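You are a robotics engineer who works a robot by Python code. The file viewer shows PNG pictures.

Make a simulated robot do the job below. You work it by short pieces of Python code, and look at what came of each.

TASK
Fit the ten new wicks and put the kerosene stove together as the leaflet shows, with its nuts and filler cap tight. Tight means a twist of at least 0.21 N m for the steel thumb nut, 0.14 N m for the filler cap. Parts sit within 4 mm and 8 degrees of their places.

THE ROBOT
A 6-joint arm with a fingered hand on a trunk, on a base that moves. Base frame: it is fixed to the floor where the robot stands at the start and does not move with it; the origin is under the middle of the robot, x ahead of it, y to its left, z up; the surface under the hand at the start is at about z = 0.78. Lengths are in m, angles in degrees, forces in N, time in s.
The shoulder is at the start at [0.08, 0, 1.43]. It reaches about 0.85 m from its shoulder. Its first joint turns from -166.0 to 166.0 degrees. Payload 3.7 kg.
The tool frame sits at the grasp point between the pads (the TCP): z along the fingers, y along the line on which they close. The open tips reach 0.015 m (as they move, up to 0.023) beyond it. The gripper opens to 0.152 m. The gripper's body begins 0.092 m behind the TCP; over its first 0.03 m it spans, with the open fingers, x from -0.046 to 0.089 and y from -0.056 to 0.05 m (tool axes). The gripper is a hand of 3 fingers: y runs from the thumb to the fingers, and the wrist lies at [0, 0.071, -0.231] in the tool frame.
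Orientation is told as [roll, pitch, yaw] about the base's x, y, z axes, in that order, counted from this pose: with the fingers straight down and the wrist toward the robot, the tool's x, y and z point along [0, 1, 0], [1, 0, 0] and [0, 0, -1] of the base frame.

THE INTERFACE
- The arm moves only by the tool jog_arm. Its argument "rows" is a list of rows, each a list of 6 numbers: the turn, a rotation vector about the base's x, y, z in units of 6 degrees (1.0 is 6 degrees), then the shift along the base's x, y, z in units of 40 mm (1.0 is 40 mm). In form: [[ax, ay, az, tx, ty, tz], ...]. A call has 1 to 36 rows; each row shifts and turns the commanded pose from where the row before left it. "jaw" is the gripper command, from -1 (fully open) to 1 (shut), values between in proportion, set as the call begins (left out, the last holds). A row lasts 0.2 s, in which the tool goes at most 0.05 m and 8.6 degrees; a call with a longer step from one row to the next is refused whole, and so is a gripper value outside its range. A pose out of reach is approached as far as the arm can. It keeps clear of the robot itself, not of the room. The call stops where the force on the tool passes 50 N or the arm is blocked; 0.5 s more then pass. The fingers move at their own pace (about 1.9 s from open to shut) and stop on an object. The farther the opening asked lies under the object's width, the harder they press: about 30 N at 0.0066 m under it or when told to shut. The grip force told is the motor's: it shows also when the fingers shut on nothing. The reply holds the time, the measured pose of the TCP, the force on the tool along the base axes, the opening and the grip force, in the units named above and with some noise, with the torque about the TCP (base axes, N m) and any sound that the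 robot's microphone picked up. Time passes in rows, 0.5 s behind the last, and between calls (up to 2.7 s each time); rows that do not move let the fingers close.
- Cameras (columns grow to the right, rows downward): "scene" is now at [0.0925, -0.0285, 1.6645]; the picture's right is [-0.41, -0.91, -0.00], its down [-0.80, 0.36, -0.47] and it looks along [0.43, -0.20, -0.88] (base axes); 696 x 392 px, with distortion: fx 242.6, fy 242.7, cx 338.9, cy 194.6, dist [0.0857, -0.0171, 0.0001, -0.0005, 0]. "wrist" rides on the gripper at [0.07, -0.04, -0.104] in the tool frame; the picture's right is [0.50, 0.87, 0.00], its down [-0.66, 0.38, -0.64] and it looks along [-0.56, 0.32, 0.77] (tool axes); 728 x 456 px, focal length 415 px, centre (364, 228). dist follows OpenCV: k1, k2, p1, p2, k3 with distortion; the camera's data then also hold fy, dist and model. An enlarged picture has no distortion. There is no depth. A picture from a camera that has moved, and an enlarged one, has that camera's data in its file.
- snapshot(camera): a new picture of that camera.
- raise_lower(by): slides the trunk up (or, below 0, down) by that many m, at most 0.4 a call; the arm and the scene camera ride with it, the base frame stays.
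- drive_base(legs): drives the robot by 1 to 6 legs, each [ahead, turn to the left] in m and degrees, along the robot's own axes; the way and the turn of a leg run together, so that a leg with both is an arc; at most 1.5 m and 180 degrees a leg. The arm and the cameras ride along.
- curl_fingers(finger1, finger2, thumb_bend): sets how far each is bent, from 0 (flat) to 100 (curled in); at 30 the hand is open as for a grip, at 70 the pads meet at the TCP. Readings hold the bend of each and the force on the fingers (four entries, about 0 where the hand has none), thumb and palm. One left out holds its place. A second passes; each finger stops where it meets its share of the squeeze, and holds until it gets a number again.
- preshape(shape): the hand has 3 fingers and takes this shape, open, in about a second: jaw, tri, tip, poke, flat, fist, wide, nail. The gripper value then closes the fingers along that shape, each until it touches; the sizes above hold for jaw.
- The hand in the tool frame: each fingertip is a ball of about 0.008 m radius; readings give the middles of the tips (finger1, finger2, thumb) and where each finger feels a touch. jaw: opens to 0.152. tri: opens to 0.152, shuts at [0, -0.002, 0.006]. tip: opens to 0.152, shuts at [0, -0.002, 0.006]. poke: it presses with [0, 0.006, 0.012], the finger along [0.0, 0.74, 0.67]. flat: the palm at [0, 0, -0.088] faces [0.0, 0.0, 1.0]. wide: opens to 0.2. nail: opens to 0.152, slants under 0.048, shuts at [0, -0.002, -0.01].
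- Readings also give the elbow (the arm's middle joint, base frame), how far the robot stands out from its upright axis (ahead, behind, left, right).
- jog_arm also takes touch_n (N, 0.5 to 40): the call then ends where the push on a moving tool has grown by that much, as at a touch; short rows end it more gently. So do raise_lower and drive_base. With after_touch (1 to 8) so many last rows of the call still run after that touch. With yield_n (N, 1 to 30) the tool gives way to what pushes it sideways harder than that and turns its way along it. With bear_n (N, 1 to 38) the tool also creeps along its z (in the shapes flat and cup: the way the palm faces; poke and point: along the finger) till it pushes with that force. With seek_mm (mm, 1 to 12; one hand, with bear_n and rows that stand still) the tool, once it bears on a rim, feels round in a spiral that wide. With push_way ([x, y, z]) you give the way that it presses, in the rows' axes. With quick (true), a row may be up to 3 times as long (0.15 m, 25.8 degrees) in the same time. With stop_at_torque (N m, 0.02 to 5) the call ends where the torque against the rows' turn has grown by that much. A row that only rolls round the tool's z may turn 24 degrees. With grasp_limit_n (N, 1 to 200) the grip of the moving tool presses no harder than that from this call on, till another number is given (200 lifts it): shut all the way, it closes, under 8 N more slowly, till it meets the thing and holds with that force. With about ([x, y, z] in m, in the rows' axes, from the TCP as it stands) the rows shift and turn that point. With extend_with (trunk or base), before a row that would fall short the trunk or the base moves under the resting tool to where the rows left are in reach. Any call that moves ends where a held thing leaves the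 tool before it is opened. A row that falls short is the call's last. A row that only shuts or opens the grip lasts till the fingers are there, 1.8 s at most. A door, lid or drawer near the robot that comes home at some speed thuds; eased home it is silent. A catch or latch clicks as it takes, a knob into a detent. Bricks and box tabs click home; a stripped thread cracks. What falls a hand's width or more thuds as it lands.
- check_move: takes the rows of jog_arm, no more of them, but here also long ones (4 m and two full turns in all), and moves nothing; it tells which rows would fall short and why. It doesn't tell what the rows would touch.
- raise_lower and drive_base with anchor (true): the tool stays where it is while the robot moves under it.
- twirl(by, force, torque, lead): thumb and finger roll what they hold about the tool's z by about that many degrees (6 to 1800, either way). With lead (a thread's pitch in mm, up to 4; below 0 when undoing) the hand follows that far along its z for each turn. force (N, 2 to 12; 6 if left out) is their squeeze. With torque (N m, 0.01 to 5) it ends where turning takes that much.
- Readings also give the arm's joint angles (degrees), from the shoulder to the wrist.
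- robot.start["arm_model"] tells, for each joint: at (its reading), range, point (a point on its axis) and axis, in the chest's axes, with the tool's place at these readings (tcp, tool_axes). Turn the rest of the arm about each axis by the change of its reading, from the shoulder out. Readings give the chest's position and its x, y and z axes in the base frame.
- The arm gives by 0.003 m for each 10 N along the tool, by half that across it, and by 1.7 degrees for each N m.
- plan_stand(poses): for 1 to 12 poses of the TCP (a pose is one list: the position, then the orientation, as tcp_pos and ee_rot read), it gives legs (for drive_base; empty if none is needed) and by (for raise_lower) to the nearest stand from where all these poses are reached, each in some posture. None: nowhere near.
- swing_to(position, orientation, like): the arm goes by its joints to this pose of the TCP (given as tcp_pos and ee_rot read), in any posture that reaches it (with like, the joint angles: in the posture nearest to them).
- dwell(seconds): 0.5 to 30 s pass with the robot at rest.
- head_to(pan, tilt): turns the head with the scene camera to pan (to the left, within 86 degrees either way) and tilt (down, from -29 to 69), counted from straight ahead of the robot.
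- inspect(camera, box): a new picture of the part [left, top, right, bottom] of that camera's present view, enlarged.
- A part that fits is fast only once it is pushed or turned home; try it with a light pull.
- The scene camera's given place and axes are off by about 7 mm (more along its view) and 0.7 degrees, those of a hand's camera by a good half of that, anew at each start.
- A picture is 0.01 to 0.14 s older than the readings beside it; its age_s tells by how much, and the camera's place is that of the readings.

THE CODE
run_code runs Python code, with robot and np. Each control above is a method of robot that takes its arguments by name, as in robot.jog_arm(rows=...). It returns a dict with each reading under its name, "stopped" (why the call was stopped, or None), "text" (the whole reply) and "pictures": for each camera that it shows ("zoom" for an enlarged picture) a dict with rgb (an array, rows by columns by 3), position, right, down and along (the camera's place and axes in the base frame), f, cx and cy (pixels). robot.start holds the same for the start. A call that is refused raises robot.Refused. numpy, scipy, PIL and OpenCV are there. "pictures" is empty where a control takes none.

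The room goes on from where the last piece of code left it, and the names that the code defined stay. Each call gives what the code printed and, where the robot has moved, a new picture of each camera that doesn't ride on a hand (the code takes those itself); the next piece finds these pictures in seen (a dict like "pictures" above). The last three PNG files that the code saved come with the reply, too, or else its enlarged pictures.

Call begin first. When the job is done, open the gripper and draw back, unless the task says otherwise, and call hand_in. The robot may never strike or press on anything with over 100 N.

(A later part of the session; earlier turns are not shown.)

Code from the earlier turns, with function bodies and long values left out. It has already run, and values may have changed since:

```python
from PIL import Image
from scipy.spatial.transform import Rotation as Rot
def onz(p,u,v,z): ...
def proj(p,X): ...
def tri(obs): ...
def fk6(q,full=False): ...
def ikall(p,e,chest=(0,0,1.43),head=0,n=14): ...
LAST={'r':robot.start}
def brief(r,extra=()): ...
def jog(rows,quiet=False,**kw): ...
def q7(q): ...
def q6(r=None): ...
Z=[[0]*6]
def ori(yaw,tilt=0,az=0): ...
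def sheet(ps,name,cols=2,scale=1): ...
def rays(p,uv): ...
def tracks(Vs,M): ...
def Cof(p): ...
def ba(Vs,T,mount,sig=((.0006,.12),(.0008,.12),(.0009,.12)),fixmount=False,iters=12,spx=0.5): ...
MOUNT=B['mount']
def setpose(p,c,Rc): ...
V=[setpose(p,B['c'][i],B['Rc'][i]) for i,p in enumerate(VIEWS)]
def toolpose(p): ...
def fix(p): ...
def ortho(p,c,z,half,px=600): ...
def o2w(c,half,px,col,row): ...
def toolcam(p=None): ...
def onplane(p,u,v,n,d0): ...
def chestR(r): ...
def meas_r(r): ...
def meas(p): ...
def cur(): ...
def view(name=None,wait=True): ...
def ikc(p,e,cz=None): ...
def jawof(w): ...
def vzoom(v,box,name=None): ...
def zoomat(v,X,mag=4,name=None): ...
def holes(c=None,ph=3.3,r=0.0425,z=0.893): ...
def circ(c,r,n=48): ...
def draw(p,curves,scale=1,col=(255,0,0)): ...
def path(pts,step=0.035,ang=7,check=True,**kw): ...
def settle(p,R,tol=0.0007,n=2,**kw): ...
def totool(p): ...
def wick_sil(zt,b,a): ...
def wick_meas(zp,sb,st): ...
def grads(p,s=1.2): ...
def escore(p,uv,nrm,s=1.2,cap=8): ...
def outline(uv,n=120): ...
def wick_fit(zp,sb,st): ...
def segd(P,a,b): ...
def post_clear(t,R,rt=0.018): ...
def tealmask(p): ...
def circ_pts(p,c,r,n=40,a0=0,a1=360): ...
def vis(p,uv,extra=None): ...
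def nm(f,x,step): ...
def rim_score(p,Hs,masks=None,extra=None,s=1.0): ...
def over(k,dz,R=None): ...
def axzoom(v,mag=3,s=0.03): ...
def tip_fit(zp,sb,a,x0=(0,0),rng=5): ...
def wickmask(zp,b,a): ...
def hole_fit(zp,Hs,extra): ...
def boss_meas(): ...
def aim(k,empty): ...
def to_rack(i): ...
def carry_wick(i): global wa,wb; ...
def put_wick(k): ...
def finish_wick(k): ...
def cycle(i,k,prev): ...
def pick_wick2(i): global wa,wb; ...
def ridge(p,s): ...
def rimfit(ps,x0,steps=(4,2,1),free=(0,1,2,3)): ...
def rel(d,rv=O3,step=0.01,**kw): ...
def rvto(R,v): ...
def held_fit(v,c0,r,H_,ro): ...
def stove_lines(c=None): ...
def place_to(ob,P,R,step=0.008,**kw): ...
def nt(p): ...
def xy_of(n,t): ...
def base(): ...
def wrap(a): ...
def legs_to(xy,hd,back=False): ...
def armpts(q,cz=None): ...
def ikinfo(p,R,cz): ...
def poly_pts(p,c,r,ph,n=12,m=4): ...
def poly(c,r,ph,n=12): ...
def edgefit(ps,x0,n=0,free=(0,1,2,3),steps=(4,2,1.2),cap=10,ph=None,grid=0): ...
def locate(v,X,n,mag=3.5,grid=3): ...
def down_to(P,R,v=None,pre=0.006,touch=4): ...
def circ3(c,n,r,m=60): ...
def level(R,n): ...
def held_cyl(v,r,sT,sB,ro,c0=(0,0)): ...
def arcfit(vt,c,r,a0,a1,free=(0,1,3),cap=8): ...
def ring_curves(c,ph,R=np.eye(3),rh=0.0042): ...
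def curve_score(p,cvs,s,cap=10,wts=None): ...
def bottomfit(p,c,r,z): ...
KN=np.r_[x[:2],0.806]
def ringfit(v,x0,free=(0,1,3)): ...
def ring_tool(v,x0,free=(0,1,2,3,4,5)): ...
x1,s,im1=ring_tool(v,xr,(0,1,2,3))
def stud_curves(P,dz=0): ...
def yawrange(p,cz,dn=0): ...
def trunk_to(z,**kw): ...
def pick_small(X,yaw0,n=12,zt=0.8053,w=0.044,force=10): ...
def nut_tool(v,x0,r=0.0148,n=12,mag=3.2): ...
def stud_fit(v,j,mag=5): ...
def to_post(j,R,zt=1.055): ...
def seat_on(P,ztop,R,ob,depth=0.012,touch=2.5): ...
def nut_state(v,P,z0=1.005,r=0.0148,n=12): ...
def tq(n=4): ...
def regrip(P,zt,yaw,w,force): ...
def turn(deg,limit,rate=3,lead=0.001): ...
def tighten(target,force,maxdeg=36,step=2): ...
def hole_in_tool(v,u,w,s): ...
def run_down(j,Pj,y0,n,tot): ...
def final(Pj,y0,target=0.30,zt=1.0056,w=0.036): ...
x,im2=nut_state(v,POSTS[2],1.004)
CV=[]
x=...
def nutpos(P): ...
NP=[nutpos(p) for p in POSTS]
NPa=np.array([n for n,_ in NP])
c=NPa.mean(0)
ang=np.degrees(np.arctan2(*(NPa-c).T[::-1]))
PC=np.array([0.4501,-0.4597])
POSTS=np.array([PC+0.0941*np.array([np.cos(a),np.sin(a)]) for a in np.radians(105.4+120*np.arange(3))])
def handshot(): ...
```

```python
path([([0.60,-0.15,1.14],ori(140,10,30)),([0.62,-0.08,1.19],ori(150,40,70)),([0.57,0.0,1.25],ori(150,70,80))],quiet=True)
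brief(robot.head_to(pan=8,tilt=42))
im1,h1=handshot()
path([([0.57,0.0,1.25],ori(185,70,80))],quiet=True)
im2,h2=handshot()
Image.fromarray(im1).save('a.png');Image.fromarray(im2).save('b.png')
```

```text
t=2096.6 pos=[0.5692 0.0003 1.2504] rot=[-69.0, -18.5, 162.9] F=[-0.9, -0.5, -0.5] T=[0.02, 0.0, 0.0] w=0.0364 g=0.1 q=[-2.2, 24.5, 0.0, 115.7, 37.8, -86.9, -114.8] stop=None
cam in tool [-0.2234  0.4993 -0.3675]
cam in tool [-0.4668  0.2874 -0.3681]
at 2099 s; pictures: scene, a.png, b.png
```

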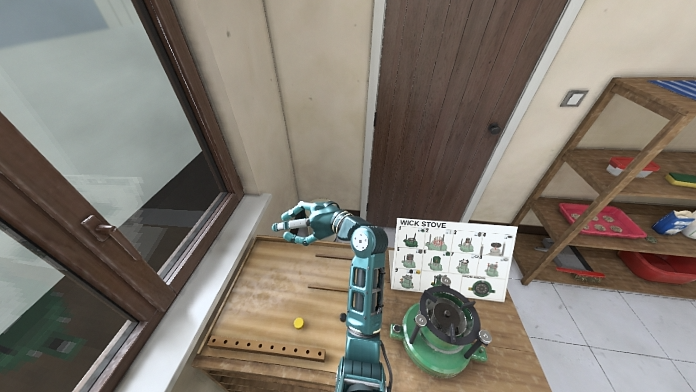

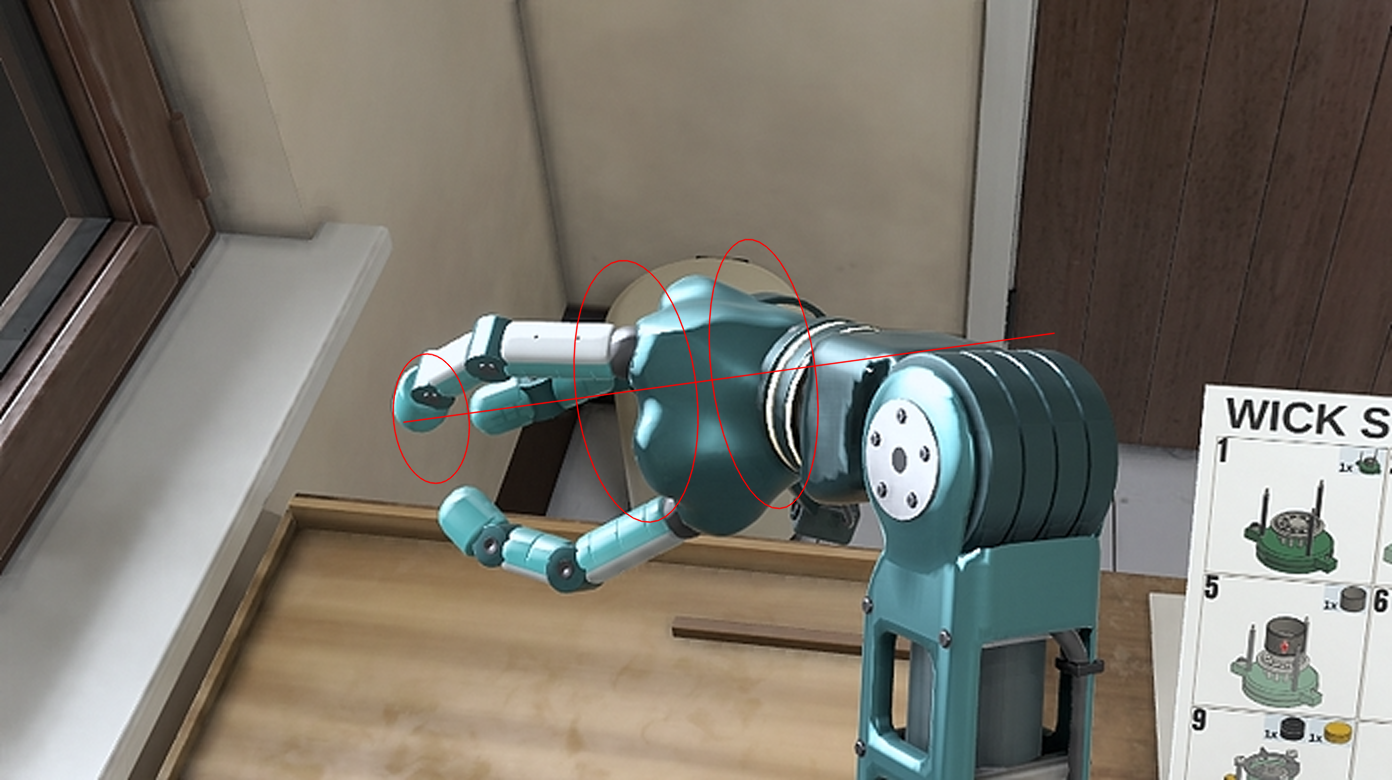

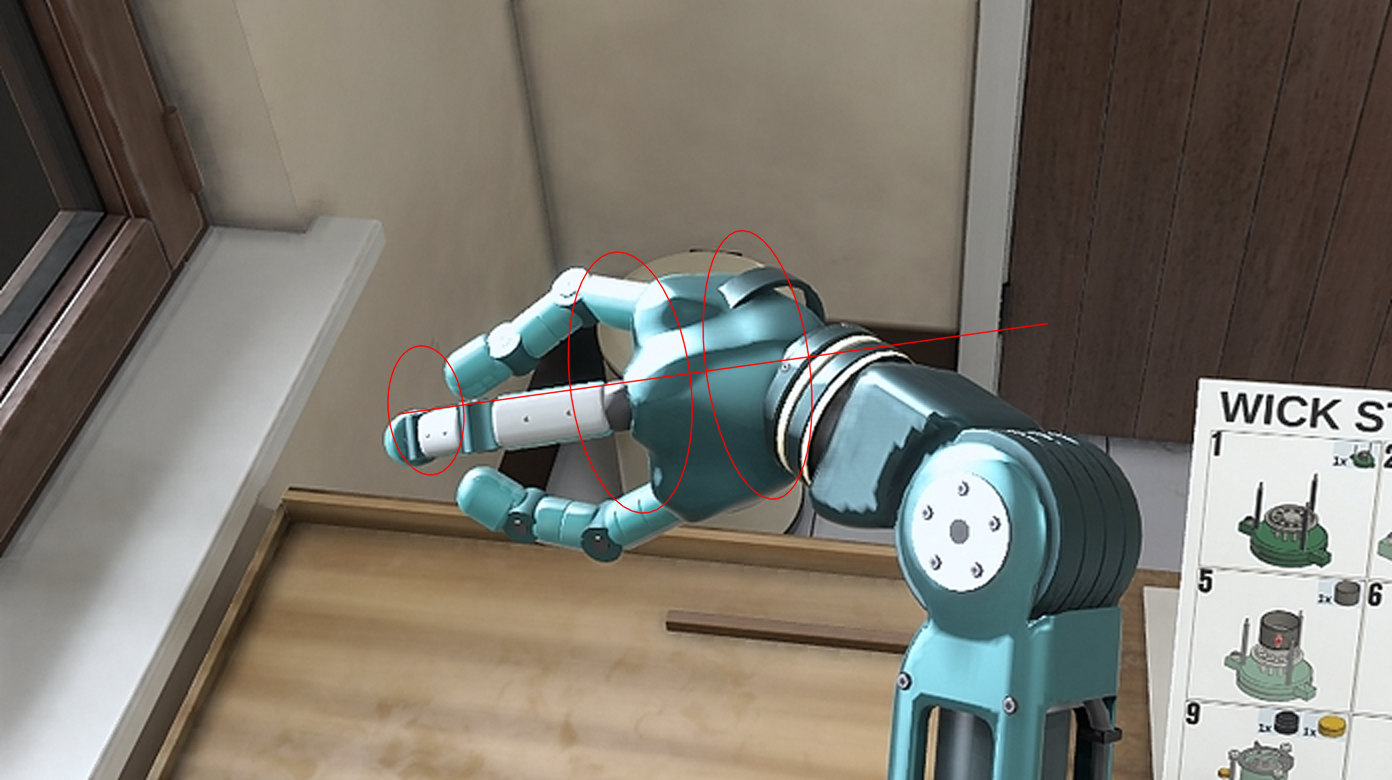

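```python
n=np.array([-np.sin(np.radians(30)),np.cos(np.radians(30)),0]);u30=np.array([np.cos(np.radians(30)),np.sin(np.radians(30)),0])
PP={k:onplane(h1,u/2,w/2,n,d) for k,(u,w,d) in dict(tip=(462,513,0),dist=(490,547,.009),mid=(567,571,.009),base=(690,513,0),lobe=(722,535,0),neck=(790,480,0)).items()}
for k,p in PP.items(): print(k,round((p-PP['tip'])@u30+0.026,4),round((p-PP['tip'])[2]+0.006,4))
def stove_cloud():
    P=[]
    def cyl(c,r,z0,z1,n=36):
        for z in np.linspace(z0,z1,max(2,int((z1-z0)/0.004))): P.append(circ([*c,z],r,n))
    cyl(PC,0.0735,0.884,0.891,120);cyl(PC,0.068,0.89,0.975,120);cyl(PC,0.083,0.984,0.988,140);cyl(PC,0.112,0.80,0.825,140);cyl(PC,0.102,0.836,0.838,140)
    for j,p in enumerate(POSTS):
        cyl(p,0.007,0.84,0.984,12);cyl(p,0.015,0.991,1.004,24)
        a=np.radians(105.4+120*j);e=np.array([np.cos(a),np.sin(a)]);f=np.array([-e[1],e[0]])
        P.append(np.array([[*(PC+e*r+f*s),z] for r in np.linspace(.08,.109,9) for s in np.linspace(-.013,.013,7) for z in (0.984,0.988)]))
        a+=np.pi/3;e=np.array([np.cos(a),np.sin(a)]);P.append(np.array([[*(PC+e*r),z] for r in np.linspace(.04,.084,10) for z in np.linspace(.988,1.013,7)]))
    return np.vstack(P)
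CL=stove_cloud()
def hand_clear(t,R,rt):
    P=(CL-t)@R;k=np.array([0,0,1.]);out={}
    ds=[]
    for az in (30,150,270):
        u=np.array([np.cos(np.radians(az)),np.sin(np.radians(az)),0])
        J=[u*rt+k*0.006,u*(rt+0.0125)-k*0.015,u*(0.049+(rt-0.0153)*0.62)-k*0.043,u*0.037-k*0.10]
        ds+=[segd(P,J[i],J[i+1]).min()-0.0115 for i in range(3)]
        ds.append(segd(P,u*0.032-k*0.105,u*0.012-k*0.135).min()-0.021)
    out['fing']=min(ds)
    out['palm']=segd(P,-k*0.115,-k*0.135).min()-0.036
    out['flange']=segd(P,np.array([0,0.008,-0.155]),np.array([0,0.071,-0.231])).min()-0.038
    out['cam']=segd(P,MOUNT[0],np.array([0.03,-0.017,-0.13])).min()-0.025
    return {a:round(b*1000) for a,b in out.items()}
NECK=np.array([0.4643,-0.3310,0.8422]);SPIN=np.array([0.4006,-0.5798,0.8407])
print('spindle')
for y in range(180,221,5): print(y,hand_clear(np.r_[SPIN[:2],0.845],ori(y),0.025))
print('neck')
for y in range(-10,36,5): print(y,hand_clear(np.r_[NECK[:2],0.848],ori(y),0.029),hand_clear(np.r_[NECK[:2],0.848],ori(y,7,255),0.029))
for cz in (1.47,1.42,1.36): print(cz,yawrange([*NECK[:2],0.85],cz),yawrange([*NECK[:2],0.85],cz,-0.04),yawrange([*SPIN[:2],0.85],cz))
```

```text
tip 0.026 0.006
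dist 0.0403 -0.0117
mid 0.0521 -0.0447
base 0.0354 -0.0933
lobe 0.0446 -0.1056
neck 0.0274 -0.1347
spindle
180 {'fing': -6, 'palm': 2, 'flange': -1, 'cam': 46}
185 {'fing': -1, 'palm': 2, 'flange': -1, 'cam': 44}
190 {'fing': 1, 'palm': 2, 'flange': 0, 'cam': 42}
195 {'fing': 3, 'palm': 2, 'flange': 1, 'cam': 40}
200 {'fing': 1, 'palm': 2, 'flange': 1, 'cam': 37}
205 {'fing': -1, 'palm': 2, 'flange': 2, 'cam': 34}
210 {'fing': -3, 'palm': 2, 'flange': 3, 'cam': 32}
215 {'fing': -4, 'palm': 2, 'flange': 3, 'cam': 29}
220 {'fing': -5, 'palm': 2, 'flange': 4, 'cam': 26}
neck
-10 {'fing': -7, 'palm': 1, 'flange': 7, 'cam': 31} {'fing': -4, 'palm': 14, 'flange': 21, 'cam': 47}
-5 {'fing': -6, 'palm': 1, 'flange': 7, 'cam': 29} {'fing': -4, 'palm': 14, 'flange': 21, 'cam': 45}
0 {'fing': -5, 'palm': 1, 'flange': 8, 'cam': 27} {'fing': -3, 'palm': 14, 'flange': 22, 'cam': 43}
5 {'fing': -3, 'palm': 1, 'flange': 8, 'cam': 25} {'fing': -2, 'palm': 14, 'flange': 22, 'cam': 41}
10 {'fing': -1, 'palm': 1, 'flange': 9, 'cam': 23} {'fing': -1, 'palm': 14, 'flange': 22, 'cam': 39}
15 {'fing': 1, 'palm': 1, 'flange': 9, 'cam': 21} {'fing': 1, 'palm': 14, 'flange': 23, 'cam': 37}
20 {'fing': 1, 'palm': 1, 'flange': 9, 'cam': 18} {'fing': 3, 'palm': 14, 'flange': 23, 'cam': 34}
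25 {'fing': -1, 'palm': 1, 'flange': 9, 'cam': 16} {'fing': 3, 'palm': 14, 'flange': 23, 'cam': 31}
30 {'fing': -5, 'palm': 1, 'flange': 9, 'cam': 13} {'fing': -2, 'palm': 14, 'flange': 23, 'cam': 29}
35 {'fing': -10, 'palm': 1, 'flange': 9, 'cam': 10} {'fing': -6, 'palm': 14, 'flange': 24, 'cam': 26}
1.47 [[10, 145], [160, 300]] [[55, 150], [160, 255]] [[95, 120], [130, 155]]
1.42 [[20, 145], [160, 285]] [[10, 145], [165, 300]] [[60, 115], [130, 190]]
1.36 [[50, 145], [160, 255]] [[40, 145], [165, 270]] [[30, 115], [135, 220]]
at 2099 s; pictures: none, as the robot has not moved
```

```python
S0c=np.array([0.4502,-0.4627])
def crop(im,u,w,h=110,k=3): 
    u=int(np.clip(u,h*1.4,728-h*1.4));w=int(np.clip(w,h,456-h));return im[(w-h)*k:(w+h)*k,int(u-h*1.4)*k:int(u+h*1.4)*k]
def blk(az,r1,hw,z):
    e=np.array([np.cos(np.radians(az)),np.sin(np.radians(az))]);f=np.array([-e[1],e[0]])
    return np.array([[*(S0c+e*r+f*s),z] for r,s in [(0.1,-hw),(r1,-hw),(r1,hw),(0.1,hw)]])
cv=[circ([*S0c,0.838],0.100,90),circ([*S0c,0.830],0.110,90),blk(83.7,0.15,0.02,0.828),blk(-112.4,0.15,0.02,0.828),circ([0.4643,-0.3341,0.8422],0.0125),circ([0.4006,-0.5829,0.8407],0.004)]
ims=[]
for i,X in [(6,[0.4643,-0.3441,0.84]),(4,[0.4643,-0.3441,0.84]),(1,[0.405,-0.57,0.84]),(4,[0.405,-0.57,0.84])]:
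    im=draw(V[i],cv,3);u,w=proj(V[i],X)[0];ims.append(crop(im,u,w,80))
sheet(ims,'a.png')
```

```text
at 2099 s; pictures: a.png
```

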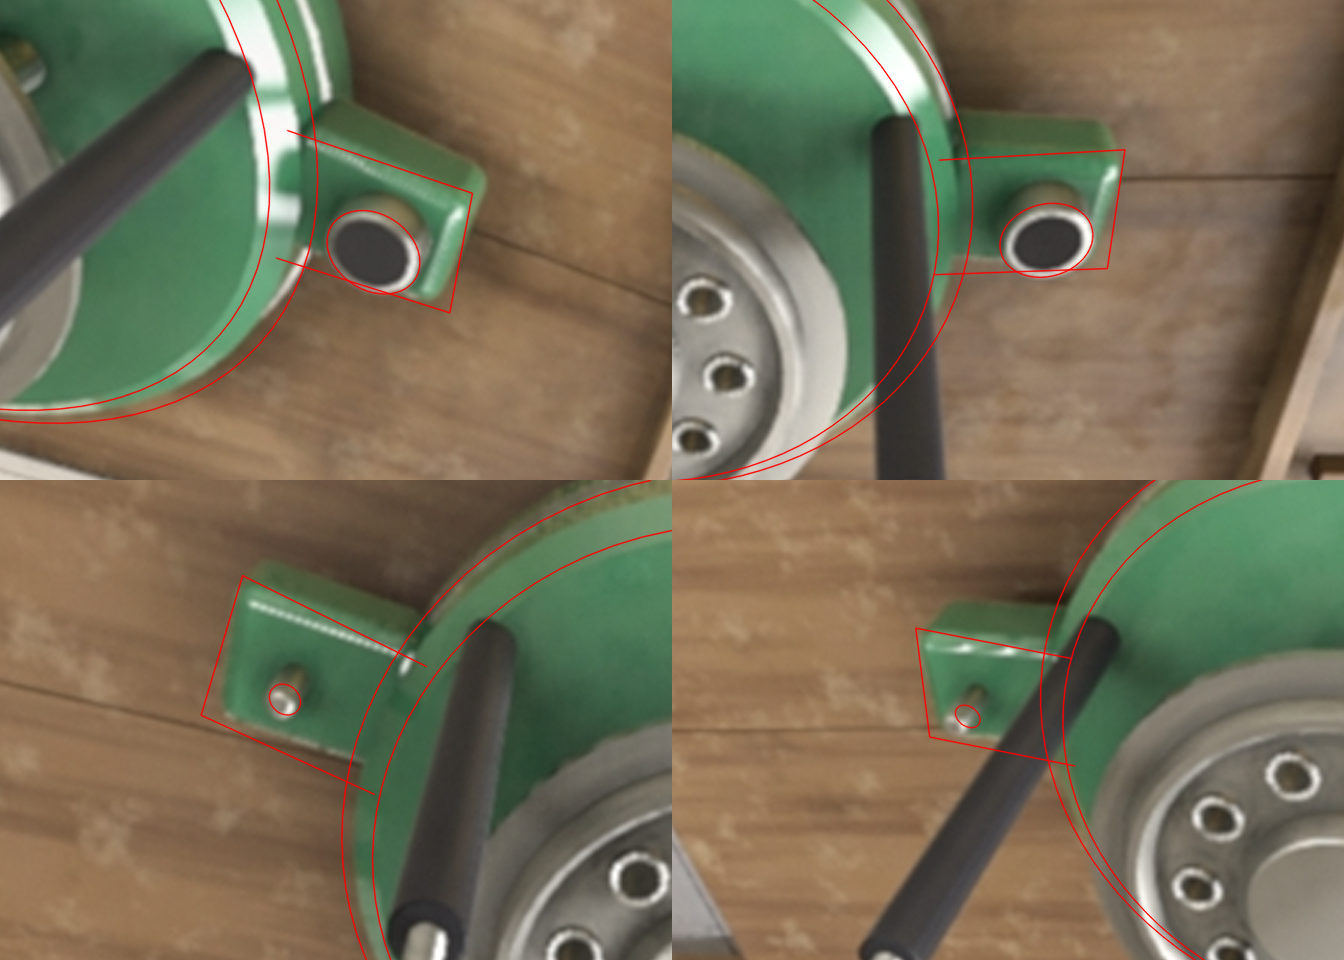

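```python
def stove_cloud():
    P=[]
    def cyl(c,r,z0,z1,n=36):
        for z in np.linspace(z0,z1,max(2,int((z1-z0)/0.004))): P.append(circ([*c,z],r,n))
    cyl(PC,0.0735,0.884,0.891,160);cyl(PC,0.068,0.89,0.975,120);cyl(PC,0.083,0.984,0.988,160);cyl(PC,0.107,0.80,0.830,200)
    for s in np.linspace(0,1,5): P.append(circ([*PC,0.840-0.009*s],0.096+0.010*s,240))
    for j,p in enumerate(POSTS):
        cyl(p,0.007,0.84,0.984,12);cyl(p,0.015,0.991,1.004,24)
        a=np.radians(105.4+120*j);e=np.array([np.cos(a),np.sin(a)]);f=np.array([-e[1],e[0]])
        P.append(np.array([[*(PC+e*r+f*s),z] for r in np.linspace(.08,.109,9) for s in np.linspace(-.013,.013,7) for z in (0.984,0.988)]))
        a+=np.pi/3;e=np.array([np.cos(a),np.sin(a)]);P.append(np.array([[*(PC+e*r),z] for r in np.linspace(.04,.084,10) for z in np.linspace(.988,1.013,7)]))
    return np.vstack(P)
CL=stove_cloud()
for y in range(180,216,5): print(y,hand_clear(np.r_[SPIN[:2],0.8475],ori(y,4,80),0.024))
for y in range(0,36,5): print(y,hand_clear(np.r_[NECK[:2],0.849],ori(y,3,255),0.028),hand_clear(np.r_[NECK[:2],0.849],ori(y,8,265),0.028))
c_=np.array(LAST['r']['chest position']);hd=base()[1]
sol=[q for q in ikall([0.60,-0.08,1.13],ori(225),chest=c_,head=hd) if abs(q[3])<90];print(sol)
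for s in np.linspace(0,1,9):
    p,R=fk6(q6()*(1-s)+sol[0]*s);print(chestR(LAST['r'])@p+c_,end=' ')
```

```text
180 {'fing': -4, 'palm': 10, 'flange': 9, 'cam': 55}
185 {'fing': 1, 'palm': 10, 'flange': 10, 'cam': 53}
190 {'fing': 5, 'palm': 10, 'flange': 10, 'cam': 51}
195 {'fing': 4, 'palm': 10, 'flange': 11, 'cam': 48}
200 {'fing': 3, 'palm': 10, 'flange': 11, 'cam': 46}
205 {'fing': 2, 'palm': 10, 'flange': 12, 'cam': 43}
210 {'fing': 1, 'palm': 10, 'flange': 13, 'cam': 41}
215 {'fing': 0, 'palm': 10, 'flange': 13, 'cam': 38}
0 {'fing': 0, 'palm': 6, 'flange': 14, 'cam': 34} {'fing': 1, 'palm': 14, 'flange': 22, 'cam': 45}
5 {'fing': 1, 'palm': 6, 'flange': 14, 'cam': 32} {'fing': 2, 'palm': 14, 'flange': 22, 'cam': 43}
10 {'fing': 2, 'palm': 6, 'flange': 14, 'cam': 30} {'fing': 3, 'palm': 14, 'flange': 23, 'cam': 41}
15 {'fing': 3, 'palm': 6, 'flange': 15, 'cam': 27} {'fing': 4, 'palm': 14, 'flange': 23, 'cam': 39}
20 {'fing': 5, 'palm': 6, 'flange': 15, 'cam': 25} {'fing': 6, 'palm': 14, 'flange': 23, 'cam': 36}
25 {'fing': 1, 'palm': 6, 'flange': 15, 'cam': 22} {'fing': 4, 'palm': 14, 'flange': 24, 'cam': 34}
30 {'fing': -3, 'palm': 6, 'flange': 15, 'cam': 20} {'fing': -1, 'palm': 14, 'flange': 24, 'cam': 31}
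35 {'fing': -8, 'palm': 6, 'flange': 15, 'cam': 17} {'fing': -5, 'palm': 14, 'flange': 24, 'cam': 28}
[array([-11.6753,  35.9486,  95.474 ,  26.0956, -98.7213, 149.142 ])]
[ 0.5712 -0.0006  1.2507] [0.5791 0.0168 1.2926] [0.6164 0.0127 1.3253] [ 0.6687 -0.0105  1.3297] [ 0.7128 -0.0458  1.2999] [ 0.7279 -0.082   1.2454] [ 0.7058 -0.106   1.1866] [ 0.6556 -0.1066  1.1442] [ 0.5999 -0.08    1.1301]
at 2099 s; pictures: none, as the robot has not moved
```

```python
brief(robot.swing_to(position=[0.60,-0.08,1.13],orientation=[0,0,225],like=q7(sol[0])))
brief(robot.head_to(pan=-30,tilt=58))
RSP=ori(194,4,80);OUTS=np.array([np.cos(np.radians(258)),np.sin(np.radians(258)),0])
for off in (0.06,0.04,0.02,0):
    print(off,[min(hand_clear(np.r_[SPIN[:2],z]+OUTS*off,RSP,0.023).values()) for z in (1.05,1.0,0.96,0.92,0.89,0.87,0.85)])
for cz in (1.47,1.40,1.36):
    print(cz,[ikinfo(np.r_[SPIN[:2],z]+OUTS*off,RSP,cz) for z,off in ((1.06,0.05),(0.87,0.05),(0.847,0))])
```

```text
t=2105.3 pos=[ 0.5983 -0.0804  1.1301] rot=[0.1, 0.0, -134.9] F=[-0.2, 0.9, 0.4] T=[-0.04, 0.0, 0.03] w=0.0364 g=0.0 q=[-11.8, 35.9, 0.0, 95.4, 25.9, -98.6, 149.0] stop=None
t=2106.7 pos=[ 0.5984 -0.0807  1.13  ] rot=[0.2, 0.0, -134.9] F=[-0.7, 0.3, -0.2] T=[0.0, -0.01, -0.02] w=0.0364 g=0.0 q=[-11.8, 35.9, 0.0, 95.4, 25.9, -98.6, 148.9] stop=None
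0.06 [79, 64, 55, 56, 58, 58, 60]
0.04 [62, 44, 36, 37, 38, 38, 41]
0.02 [46, 25, 18, 19, 18, 18, 22]
0 [35, 6, 0, 2, -1, -1, 6]
1.47 [[([58, 53, 45, 42, -92, 104], [0.216, -0.42, 1.293])], [], []]
1.4 [[([58, 55, 56, 43, -102, 113], [0.218, -0.425, 1.233])], [], []]
1.36 [[([58, 57, 59, 44, -106, 117], [0.22, -0.431, 1.204])], [], [([55, 43, 41, 42, -81, 98], [0.215, -0.382, 1.134])]]
at 2107 s; pictures: scene
```

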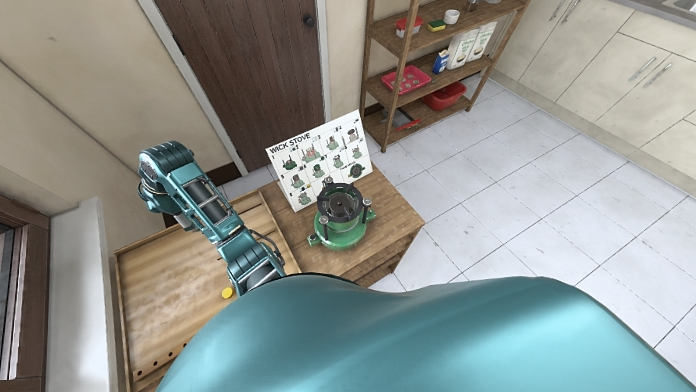

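```python
RSP=ori(194,6,85)
for z in (0.875,0.868,0.86,0.8475): print(z,hand_clear(np.r_[SPIN[:2],z],RSP,0.022))
P0=np.r_[SPIN[:2],0]+OUTS*0.04
path([([0.52,-0.33,1.11],ori(212)),(P0+[0,0,1.08],RSP)],quiet=True,jaw=jawof(0.03))
trunk_to(1.31,touch_n=4);brief(LAST['r'],['elbow'])
v1=view();s1=zoomat(v1,SPIN,5)
r=path([(P0+[0,0,0.868],RSP)],step=0.01,touch_n=3);assert not r['stopped']
v2=view();s2=zoomat(v2,SPIN,5)
r=path([(np.r_[SPIN[:2],0.868]+OUTS*0.002,RSP)],step=0.003,touch_n=2)
v3=view();s3=zoomat(v3,SPIN,5);print(LAST['r']['mean force'],v3['t'])
sheet([draw(z,[circ([*SPIN[:2],0.843],0.004),circ([*SPIN[:2],0.828],0.004)]) for z in (s1,s2,s3)]+[v3],'a.png')
```

```text
0.875 {'fing': 1, 'palm': 12, 'flange': 24, 'cam': 54}
0.868 {'fing': 3, 'palm': 12, 'flange': 21, 'cam': 53}
0.86 {'fing': 7, 'palm': 13, 'flange': 19, 'cam': 53}
0.8475 {'fing': 5, 'palm': 14, 'flange': 16, 'cam': 53}
t=2121.3 pos=[ 0.392  -0.6185  0.9208] rot=[-5.8, 2.0, -166.0] F=[0.2, 0.8, -0.6] T=[-0.01, -0.03, 0.0] w=0.0282 g=0.0 q=[57.5, 52.6, 0.0, 48.5, 42.7, -96.4, 108.2] stop=None elbow=[0.2168, -0.4176, 1.1318]
t=2124.3 pos=[ 0.3914 -0.6178  0.8687] rot=[-5.8, 1.8, -166.4] F=[0.1, 0.5, -0.3] T=[0.03, 0.01, -0.02] w=0.0282 g=0.0 q=[57.4, 52.8, 0.0, 37.0, 42.1, -87.7, 100.7] stop=None
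t=2127.8 pos=[ 0.3992 -0.582   0.8695] rot=[-5.7, 1.7, -166.4] F=[0.6, 0.1, -0.2] T=[0.03, 0.01, -0.02] w=0.0282 g=0.1 q=[55.0, 43.6, 0.0, 55.9, 42.0, -93.4, 108.9] stop=None
[0.23, 0.12, -0.04] [ 0.4001 -0.5822  0.8686]
at 2128 s; pictures: scene, a.png
```

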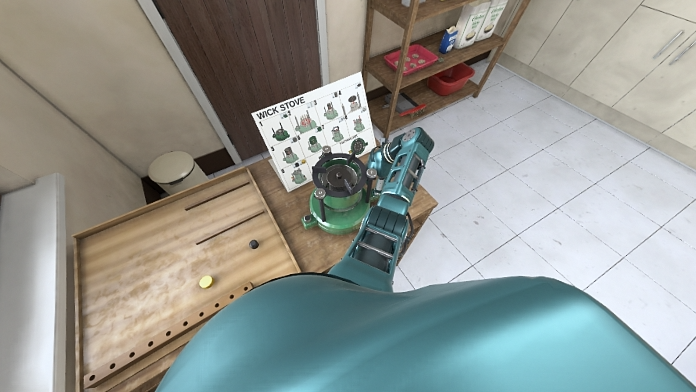

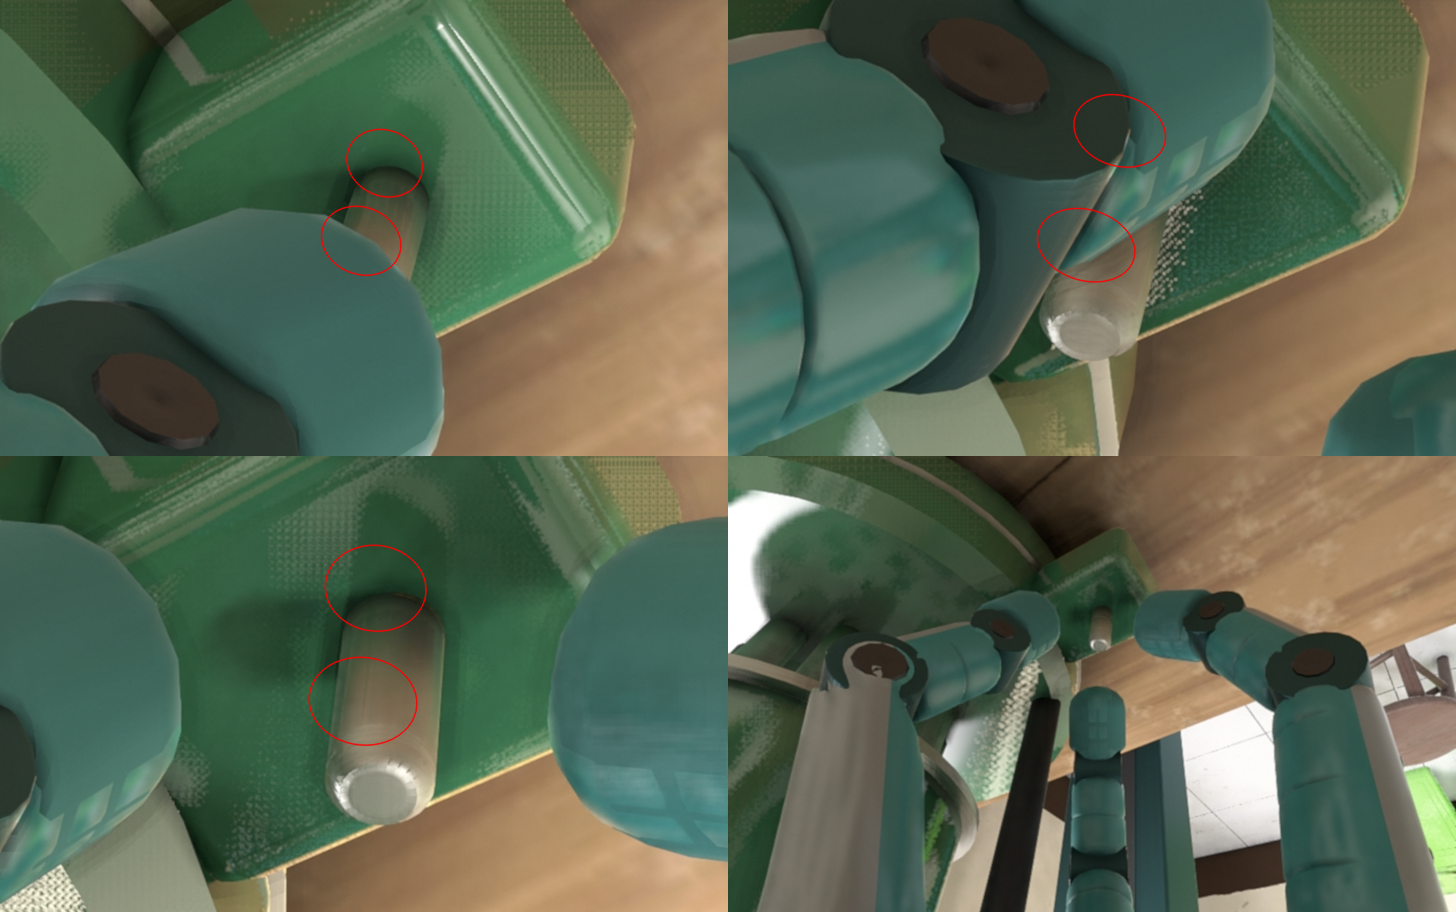

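```python
def shifted(p,d): q=dict(p);q['position']=p['position']+np.array(d);return q
sh=[0,0.0031,0]
X,e=tri([(s2,360,335),(s3,376,337),(shifted(V[1],sh),254.5,73.5),(shifted(V[2],sh),262,17),(shifted(V[4],sh),239.5,140.5)]);print(X,e)
X2,e=tri([(s2,360,335),(s3,376,337)]);print(X2,e)
# a further view from a different side
path([(P0+[0,0,0.875],RSP)],step=0.006,touch_n=3,quiet=True)
path([(P0+[0.0,0.005,0.885],ori(160,6,85))],step=0.01,touch_n=3,quiet=True,jaw=jawof(0.06))
v4=view();s4=zoomat(v4,X,5);print(X[:2]-PC,np.linalg.norm(X[:2]-PC))
sheet([draw(z,[circ(X,0.0025),circ([*X[:2],0.828],0.004)]) for z in (s2,s3,s4)]+[v4],'a.png')
```

```text
[ 0.3977 -0.5781  0.8492] [array([-0. , -7.8]), array([-5.8, -3.8]), array([1.2, 0.1]), array([1.4, 0.8]), array([-2.3,  0.1])]
[ 0.3982 -0.5795  0.8514] [array([-0.4, -0.7]), array([0.4, 0.8])]
[-0.0524 -0.1184] 0.1295031535140994
at 2132 s; pictures: scene, a.png
```

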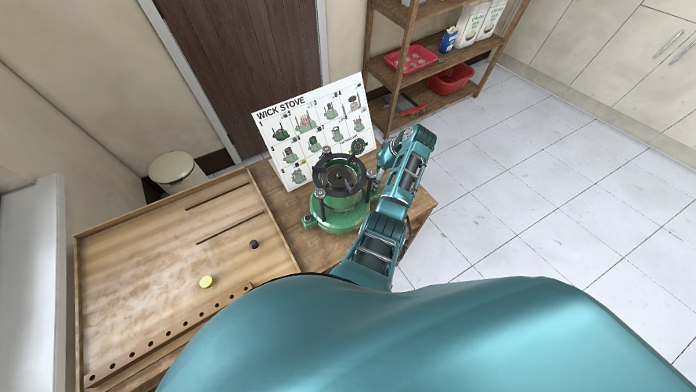

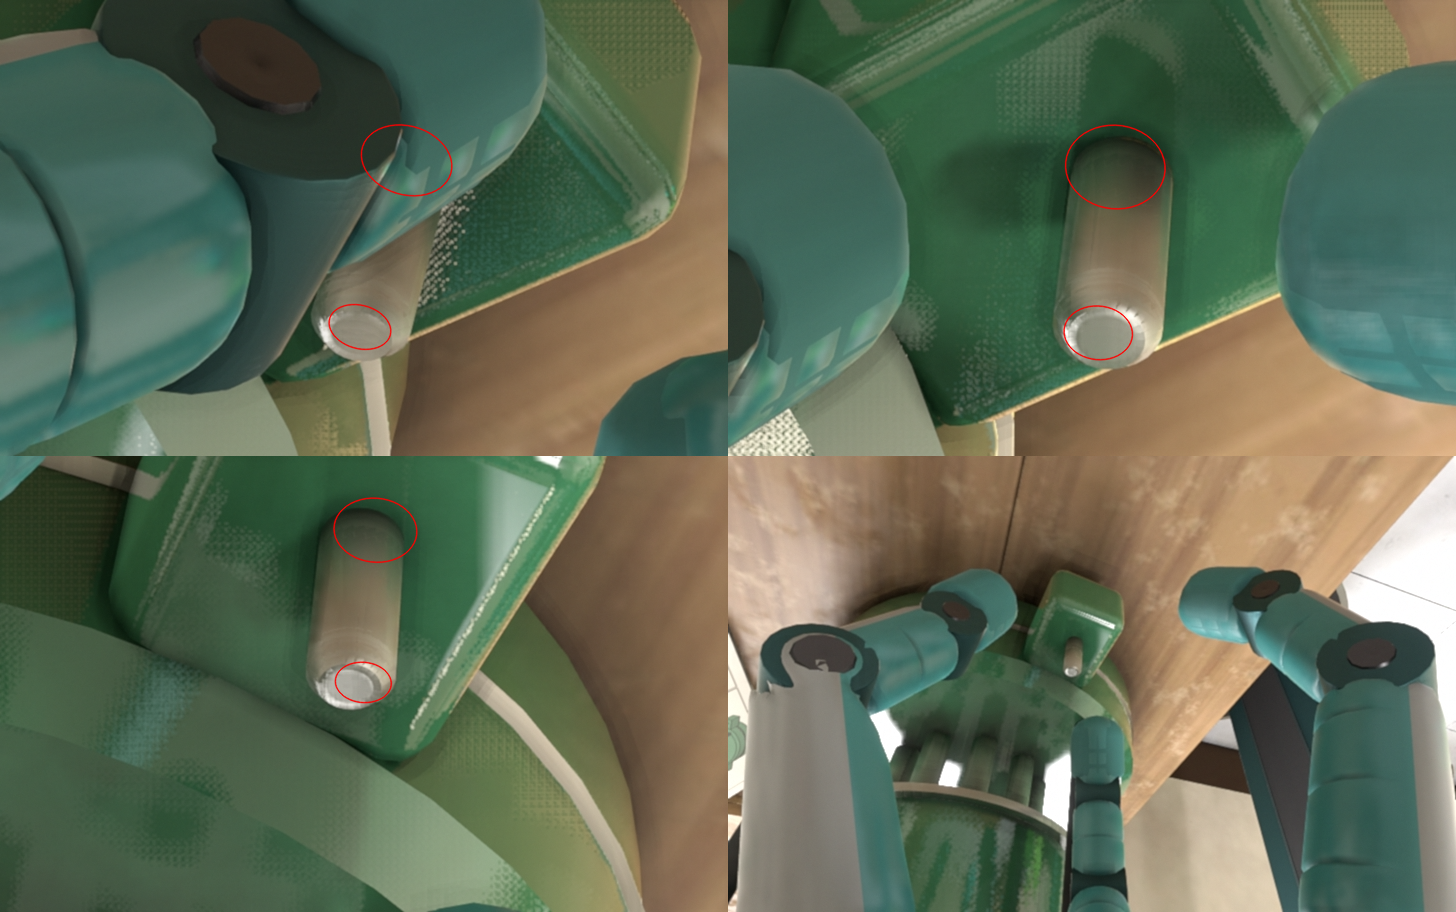

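```python
SP,e=tri([(s2,360,335),(s3,376,337),(s4,354,229),(shifted(V[1],sh),254.5,73.5),(shifted(V[4],sh),239.5,140.5)]);print(SP,e)
path([(P0+[0,0,0.92],RSP)],step=0.012,touch_n=3,quiet=True,jaw=jawof(0.038))
trunk_to(1.47)
def oriY(y): return Rot.from_euler('z',y-194,degrees=True).as_matrix()@RSP
RK=oriY(222)
path([([0.52,-0.33,1.10],oriY(212)),([0.53,-0.17,1.03],RK),([*KN[:2],0.98],RK)],quiet=True)
trunk_to(1.35)
path([([*KN[:2],0.845],RK)],quiet=True)
v=view();x,s,im=locate(v,[*KN[:2],0.802,0.013],0,grid=4);print(x,s);sheet([im],'a.png')
```

```text
[ 0.3978 -0.5778  0.8491] [array([-3.4, -6.8]), array([-9.9, -2.5]), array([ 7.8, -0.2]), array([1.7, 0.2]), array([-1.9,  0. ])]
[ 0.5199 -0.1519  0.802   0.013   0.    ] 0.8153434475812776
at 2143 s; pictures: scene, a.png
```

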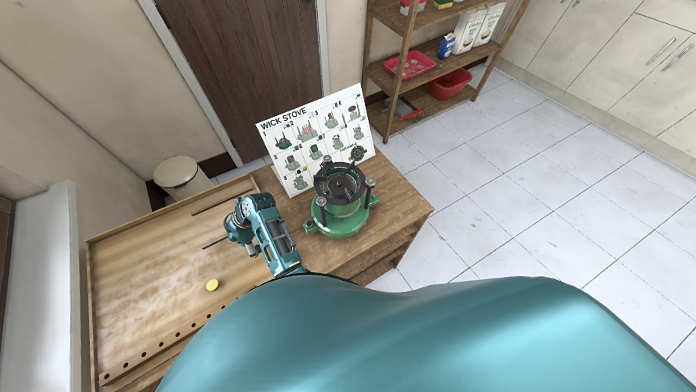

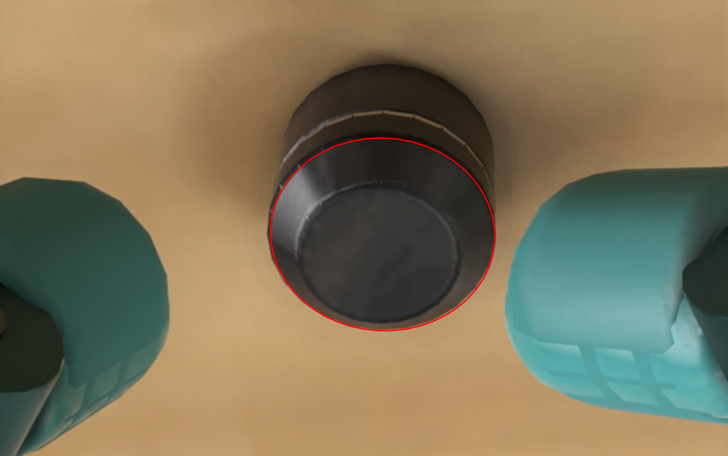

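```python
kc=np.array([0.521,-0.152])
G=np.r_[kc,0.8002]-RK@[0,0,0.006]
r=down_to(G,RK,v,touch=3);print(r['stopped'],cur()[0],G)
r=jog(Z*4,jaw=1,grasp_limit_n=14,quiet=True);vg=view();zg=axzoom(vg,3.2,0.006);print('grip',vg['t'],r['gripper_width'],r['finger forces'],r.get('touch'),LAST['r']['mean force'])
rel([0,0,0.03],step=0.008,quiet=True);v=view();z=axzoom(v,3.2,0.006);print(LAST['r']['finger forces'])
nK=vg['R'].T@[0,0,1.];cB=vg['R'].T@(np.r_[kc,0.788]-vg['t'])
def knob_curves(b,n): return [circ3(b,n,0.0128),circ3(b+n*0.016,n,0.013),circ3(b+n*0.020,n,0.0085)]
sheet([draw(totool(q),knob_curves(cB,nK)) for q in (zg,z)],'a.png');print(cB,nK)
```

```text
None [ 0.52   -0.1525  0.8061] [ 0.5212 -0.1526  0.8062]
grip [ 0.5201 -0.152   0.8062] 0.0216 [10.3, 9.0, 0.1, 0.0, 9.3, 0.0] [[0.0116, 0.0074, 0.005], [-0.0089, 0.0075, 0.005], [-0.0001, -0.0128, 0.007]] [0.44, 0.23, -0.09]
[10.0, 8.7, 0.0, 0.0, 8.7, 0.1]
[0.0024 0.     0.018 ] [-0.0979 -0.0374 -0.9945]
at 2150 s; pictures: scene, a.png
```

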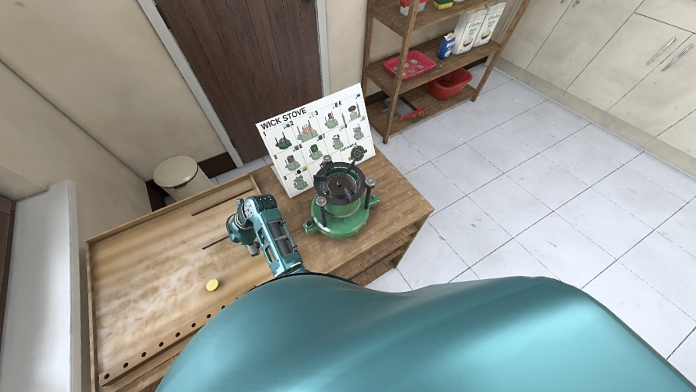

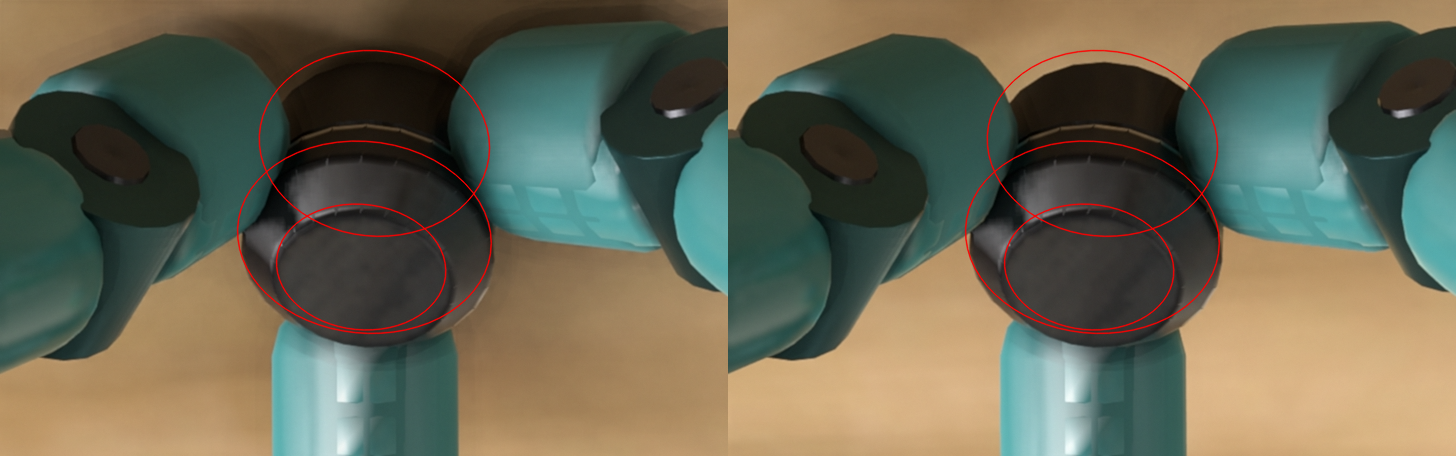

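```python
def knob_tool(v,b0):
    z=totool(axzoom(v,3.2,0.006))
    def f(y,s):
        b=b0+[y[0]/1000,y[1]/1000,0];cv=knob_curves(b,nK);return -curve_score(z,[cv[1],cv[0][proj(z,cv[0])[:,1]<np.percentile(proj(z,cv[0])[:,1],30)]] if False else [cv[1]],s,6)
    g=np.arange(-3,3.01,.5);c=min((f((a,b),3),a,b) for a in g for b in g);y=nm(lambda y:f(y,1.5),c[1:],.3)
    b=b0+[y[0]/1000,y[1]/1000,0];print('knob bottom in tool',b*1000,round(-f(y,1.5),2));return b,draw(z,knob_curves(b,nK))
kb,im0=knob_tool(v,cB)
print(onz(s3,376,337,0.8495),onz(s2,360,335,0.8495),onz(s4,354,229,0.8495))
SP=np.array([0.3976,-0.5783,0.8495])
trunk_to(1.47)
path([([0.53,-0.17,1.04],RK),([0.52,-0.33,1.10],oriY(212)),(P0+[0,0,1.08],RSP)],quiet=True,step=0.03)
trunk_to(1.31,touch_n=4)
RSP=level(RSP,nK)
r=place_to(kb,SP+OUTS*0.035+[0,0,0.003],RSP,step=0.008,touch_n=3,quiet=True);assert not r['stopped']
r=place_to(kb,SP+OUTS*0.012+[0,0,0.003],RSP,step=0.004,touch_n=2,quiet=True);assert not r['stopped']
v=view();print(v['t']+v['R']@kb);kb,im1=knob_tool(v,kb)
z=zoomat(v,SP,3);sheet([im0,im1,draw(z,[circ(SP,0.0025),circ([*SP[:2],0.830],0.004)]),v],'a.png')
```

```text
knob bottom in tool [ 0.6563  1.4995 18.0451] 0.64
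[ 0.3973 -0.5784  0.8495] [ 0.3973 -0.5777  0.8495] [ 0.3985 -0.578   0.8495]
[ 0.3943 -0.5897  0.8521]
knob bottom in tool [ 0.2756  1.4813 18.0451] 0.45
at 2174 s; pictures: scene, a.png
```

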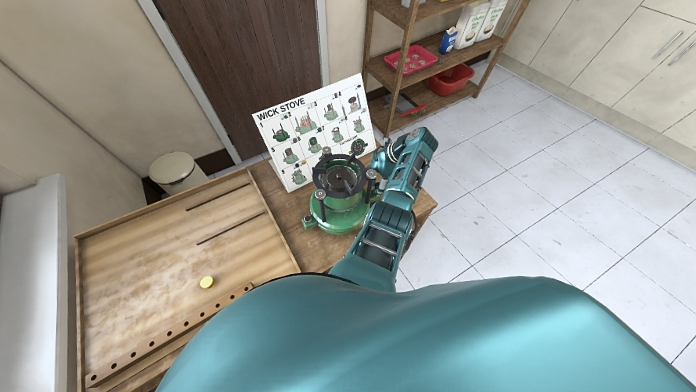

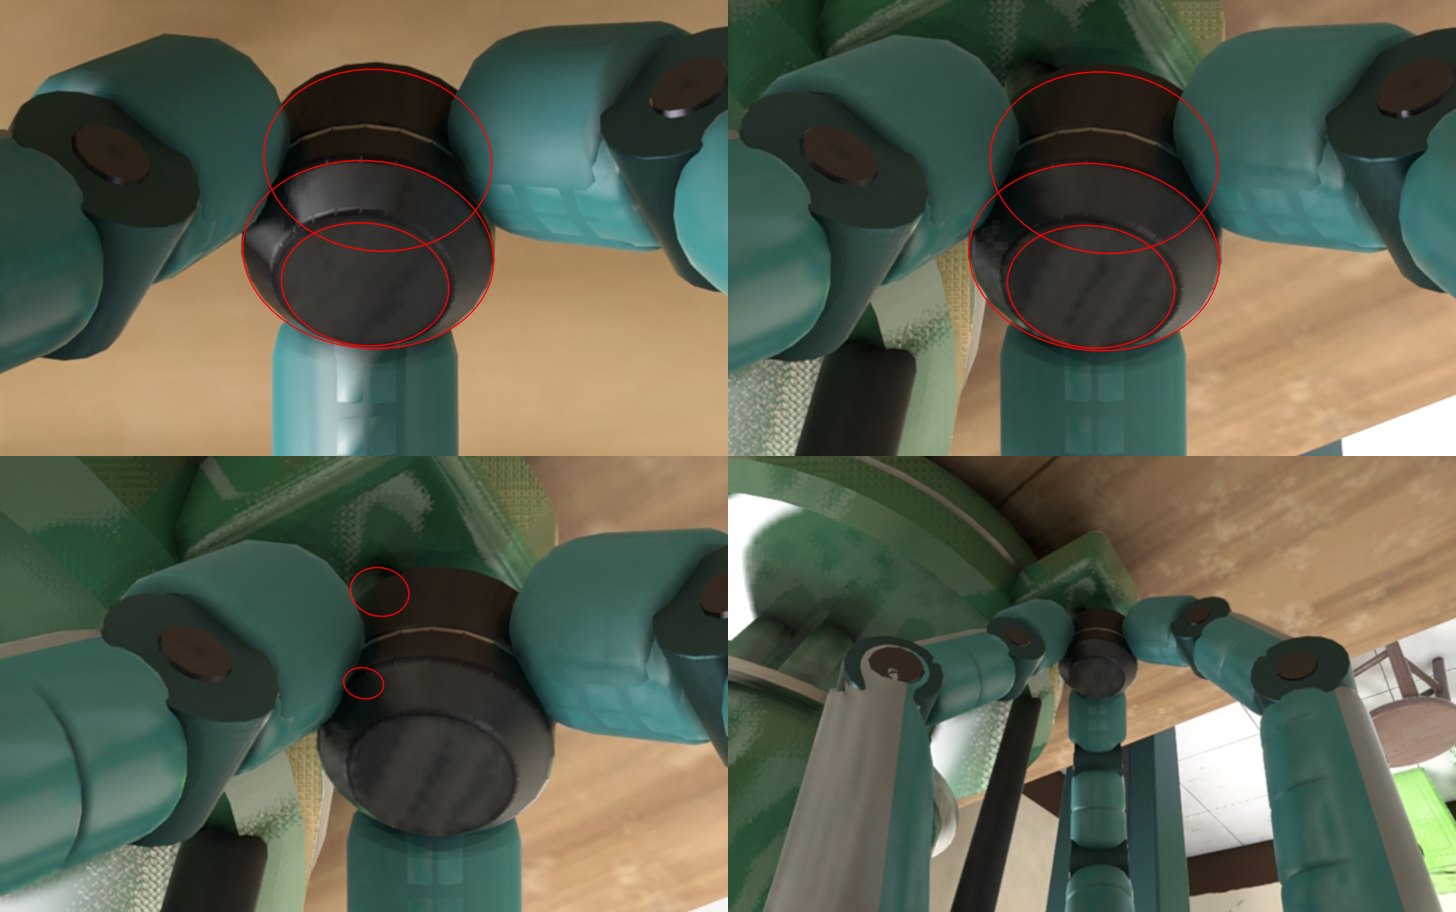

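```python
kb=np.array([0.001,0.0011,0.018])
r=place_to(kb,SP+[0,0,0.0025],RSP,step=0.002,touch_n=2,quiet=True);assert not r['stopped']
for i in range(2):
    v=view();e=SP[:2]-(v['t']+v['R']@kb)[:2];print(v['t']+v['R']@kb,LAST['r']['mean force'])
    if np.linalg.norm(e)<0.0005: break
    rel([*(e*0.8),0],quiet=True)
r=rel([0,0,-0.016],step=0.001,touch_n=3)
v=view();b=v['t']+v['R']@kb;print(b,'depth',(SP[2]-b[2])*1000,LAST['r']['mean force'],LAST['r']['torque'],LAST['r']['finger forces']);print(r['text'][-120:])
z=zoomat(v,SP,3);sheet([draw(z,[circ([*SP[:2],0.830],0.004),circ([*SP[:2],b[2]],0.013)]),v],'a.png')
```

```text
[ 0.3993 -0.5773  0.8532] [-0.24, 0.37, 0.35]
[ 0.3977 -0.5781  0.853 ] [0.17, 0.02, 0.1]
t=2181.6 pos=[ 0.399  -0.5788  0.8566] rot=[-5.7, 2.3, -165.7] F=[0.1, 0.7, -0.4] T=[0.02, 0.01, -0.02] w=0.0212 g=13.2 q=[55.3, 42.9, 0.0, 53.8, 42.5, -91.6, 106.5] stop=stopped in row 16: the force on the tool changed by as much as was asked; the commanded pose now lies on the row's line, as far along as the tool got
[ 0.3981 -0.5781  0.8385] depth 10.959285980442267 [1.71, 0.38, 0.68] [0.01, -0.02, 0.0] [10.2, 8.3, 0.0, 0.0, 9.9, 0.1]
on the tool changed by as much as was asked; the commanded pose now lies on the row's line, as far along as the tool got
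at 2182 s; pictures: scene, a.png
```

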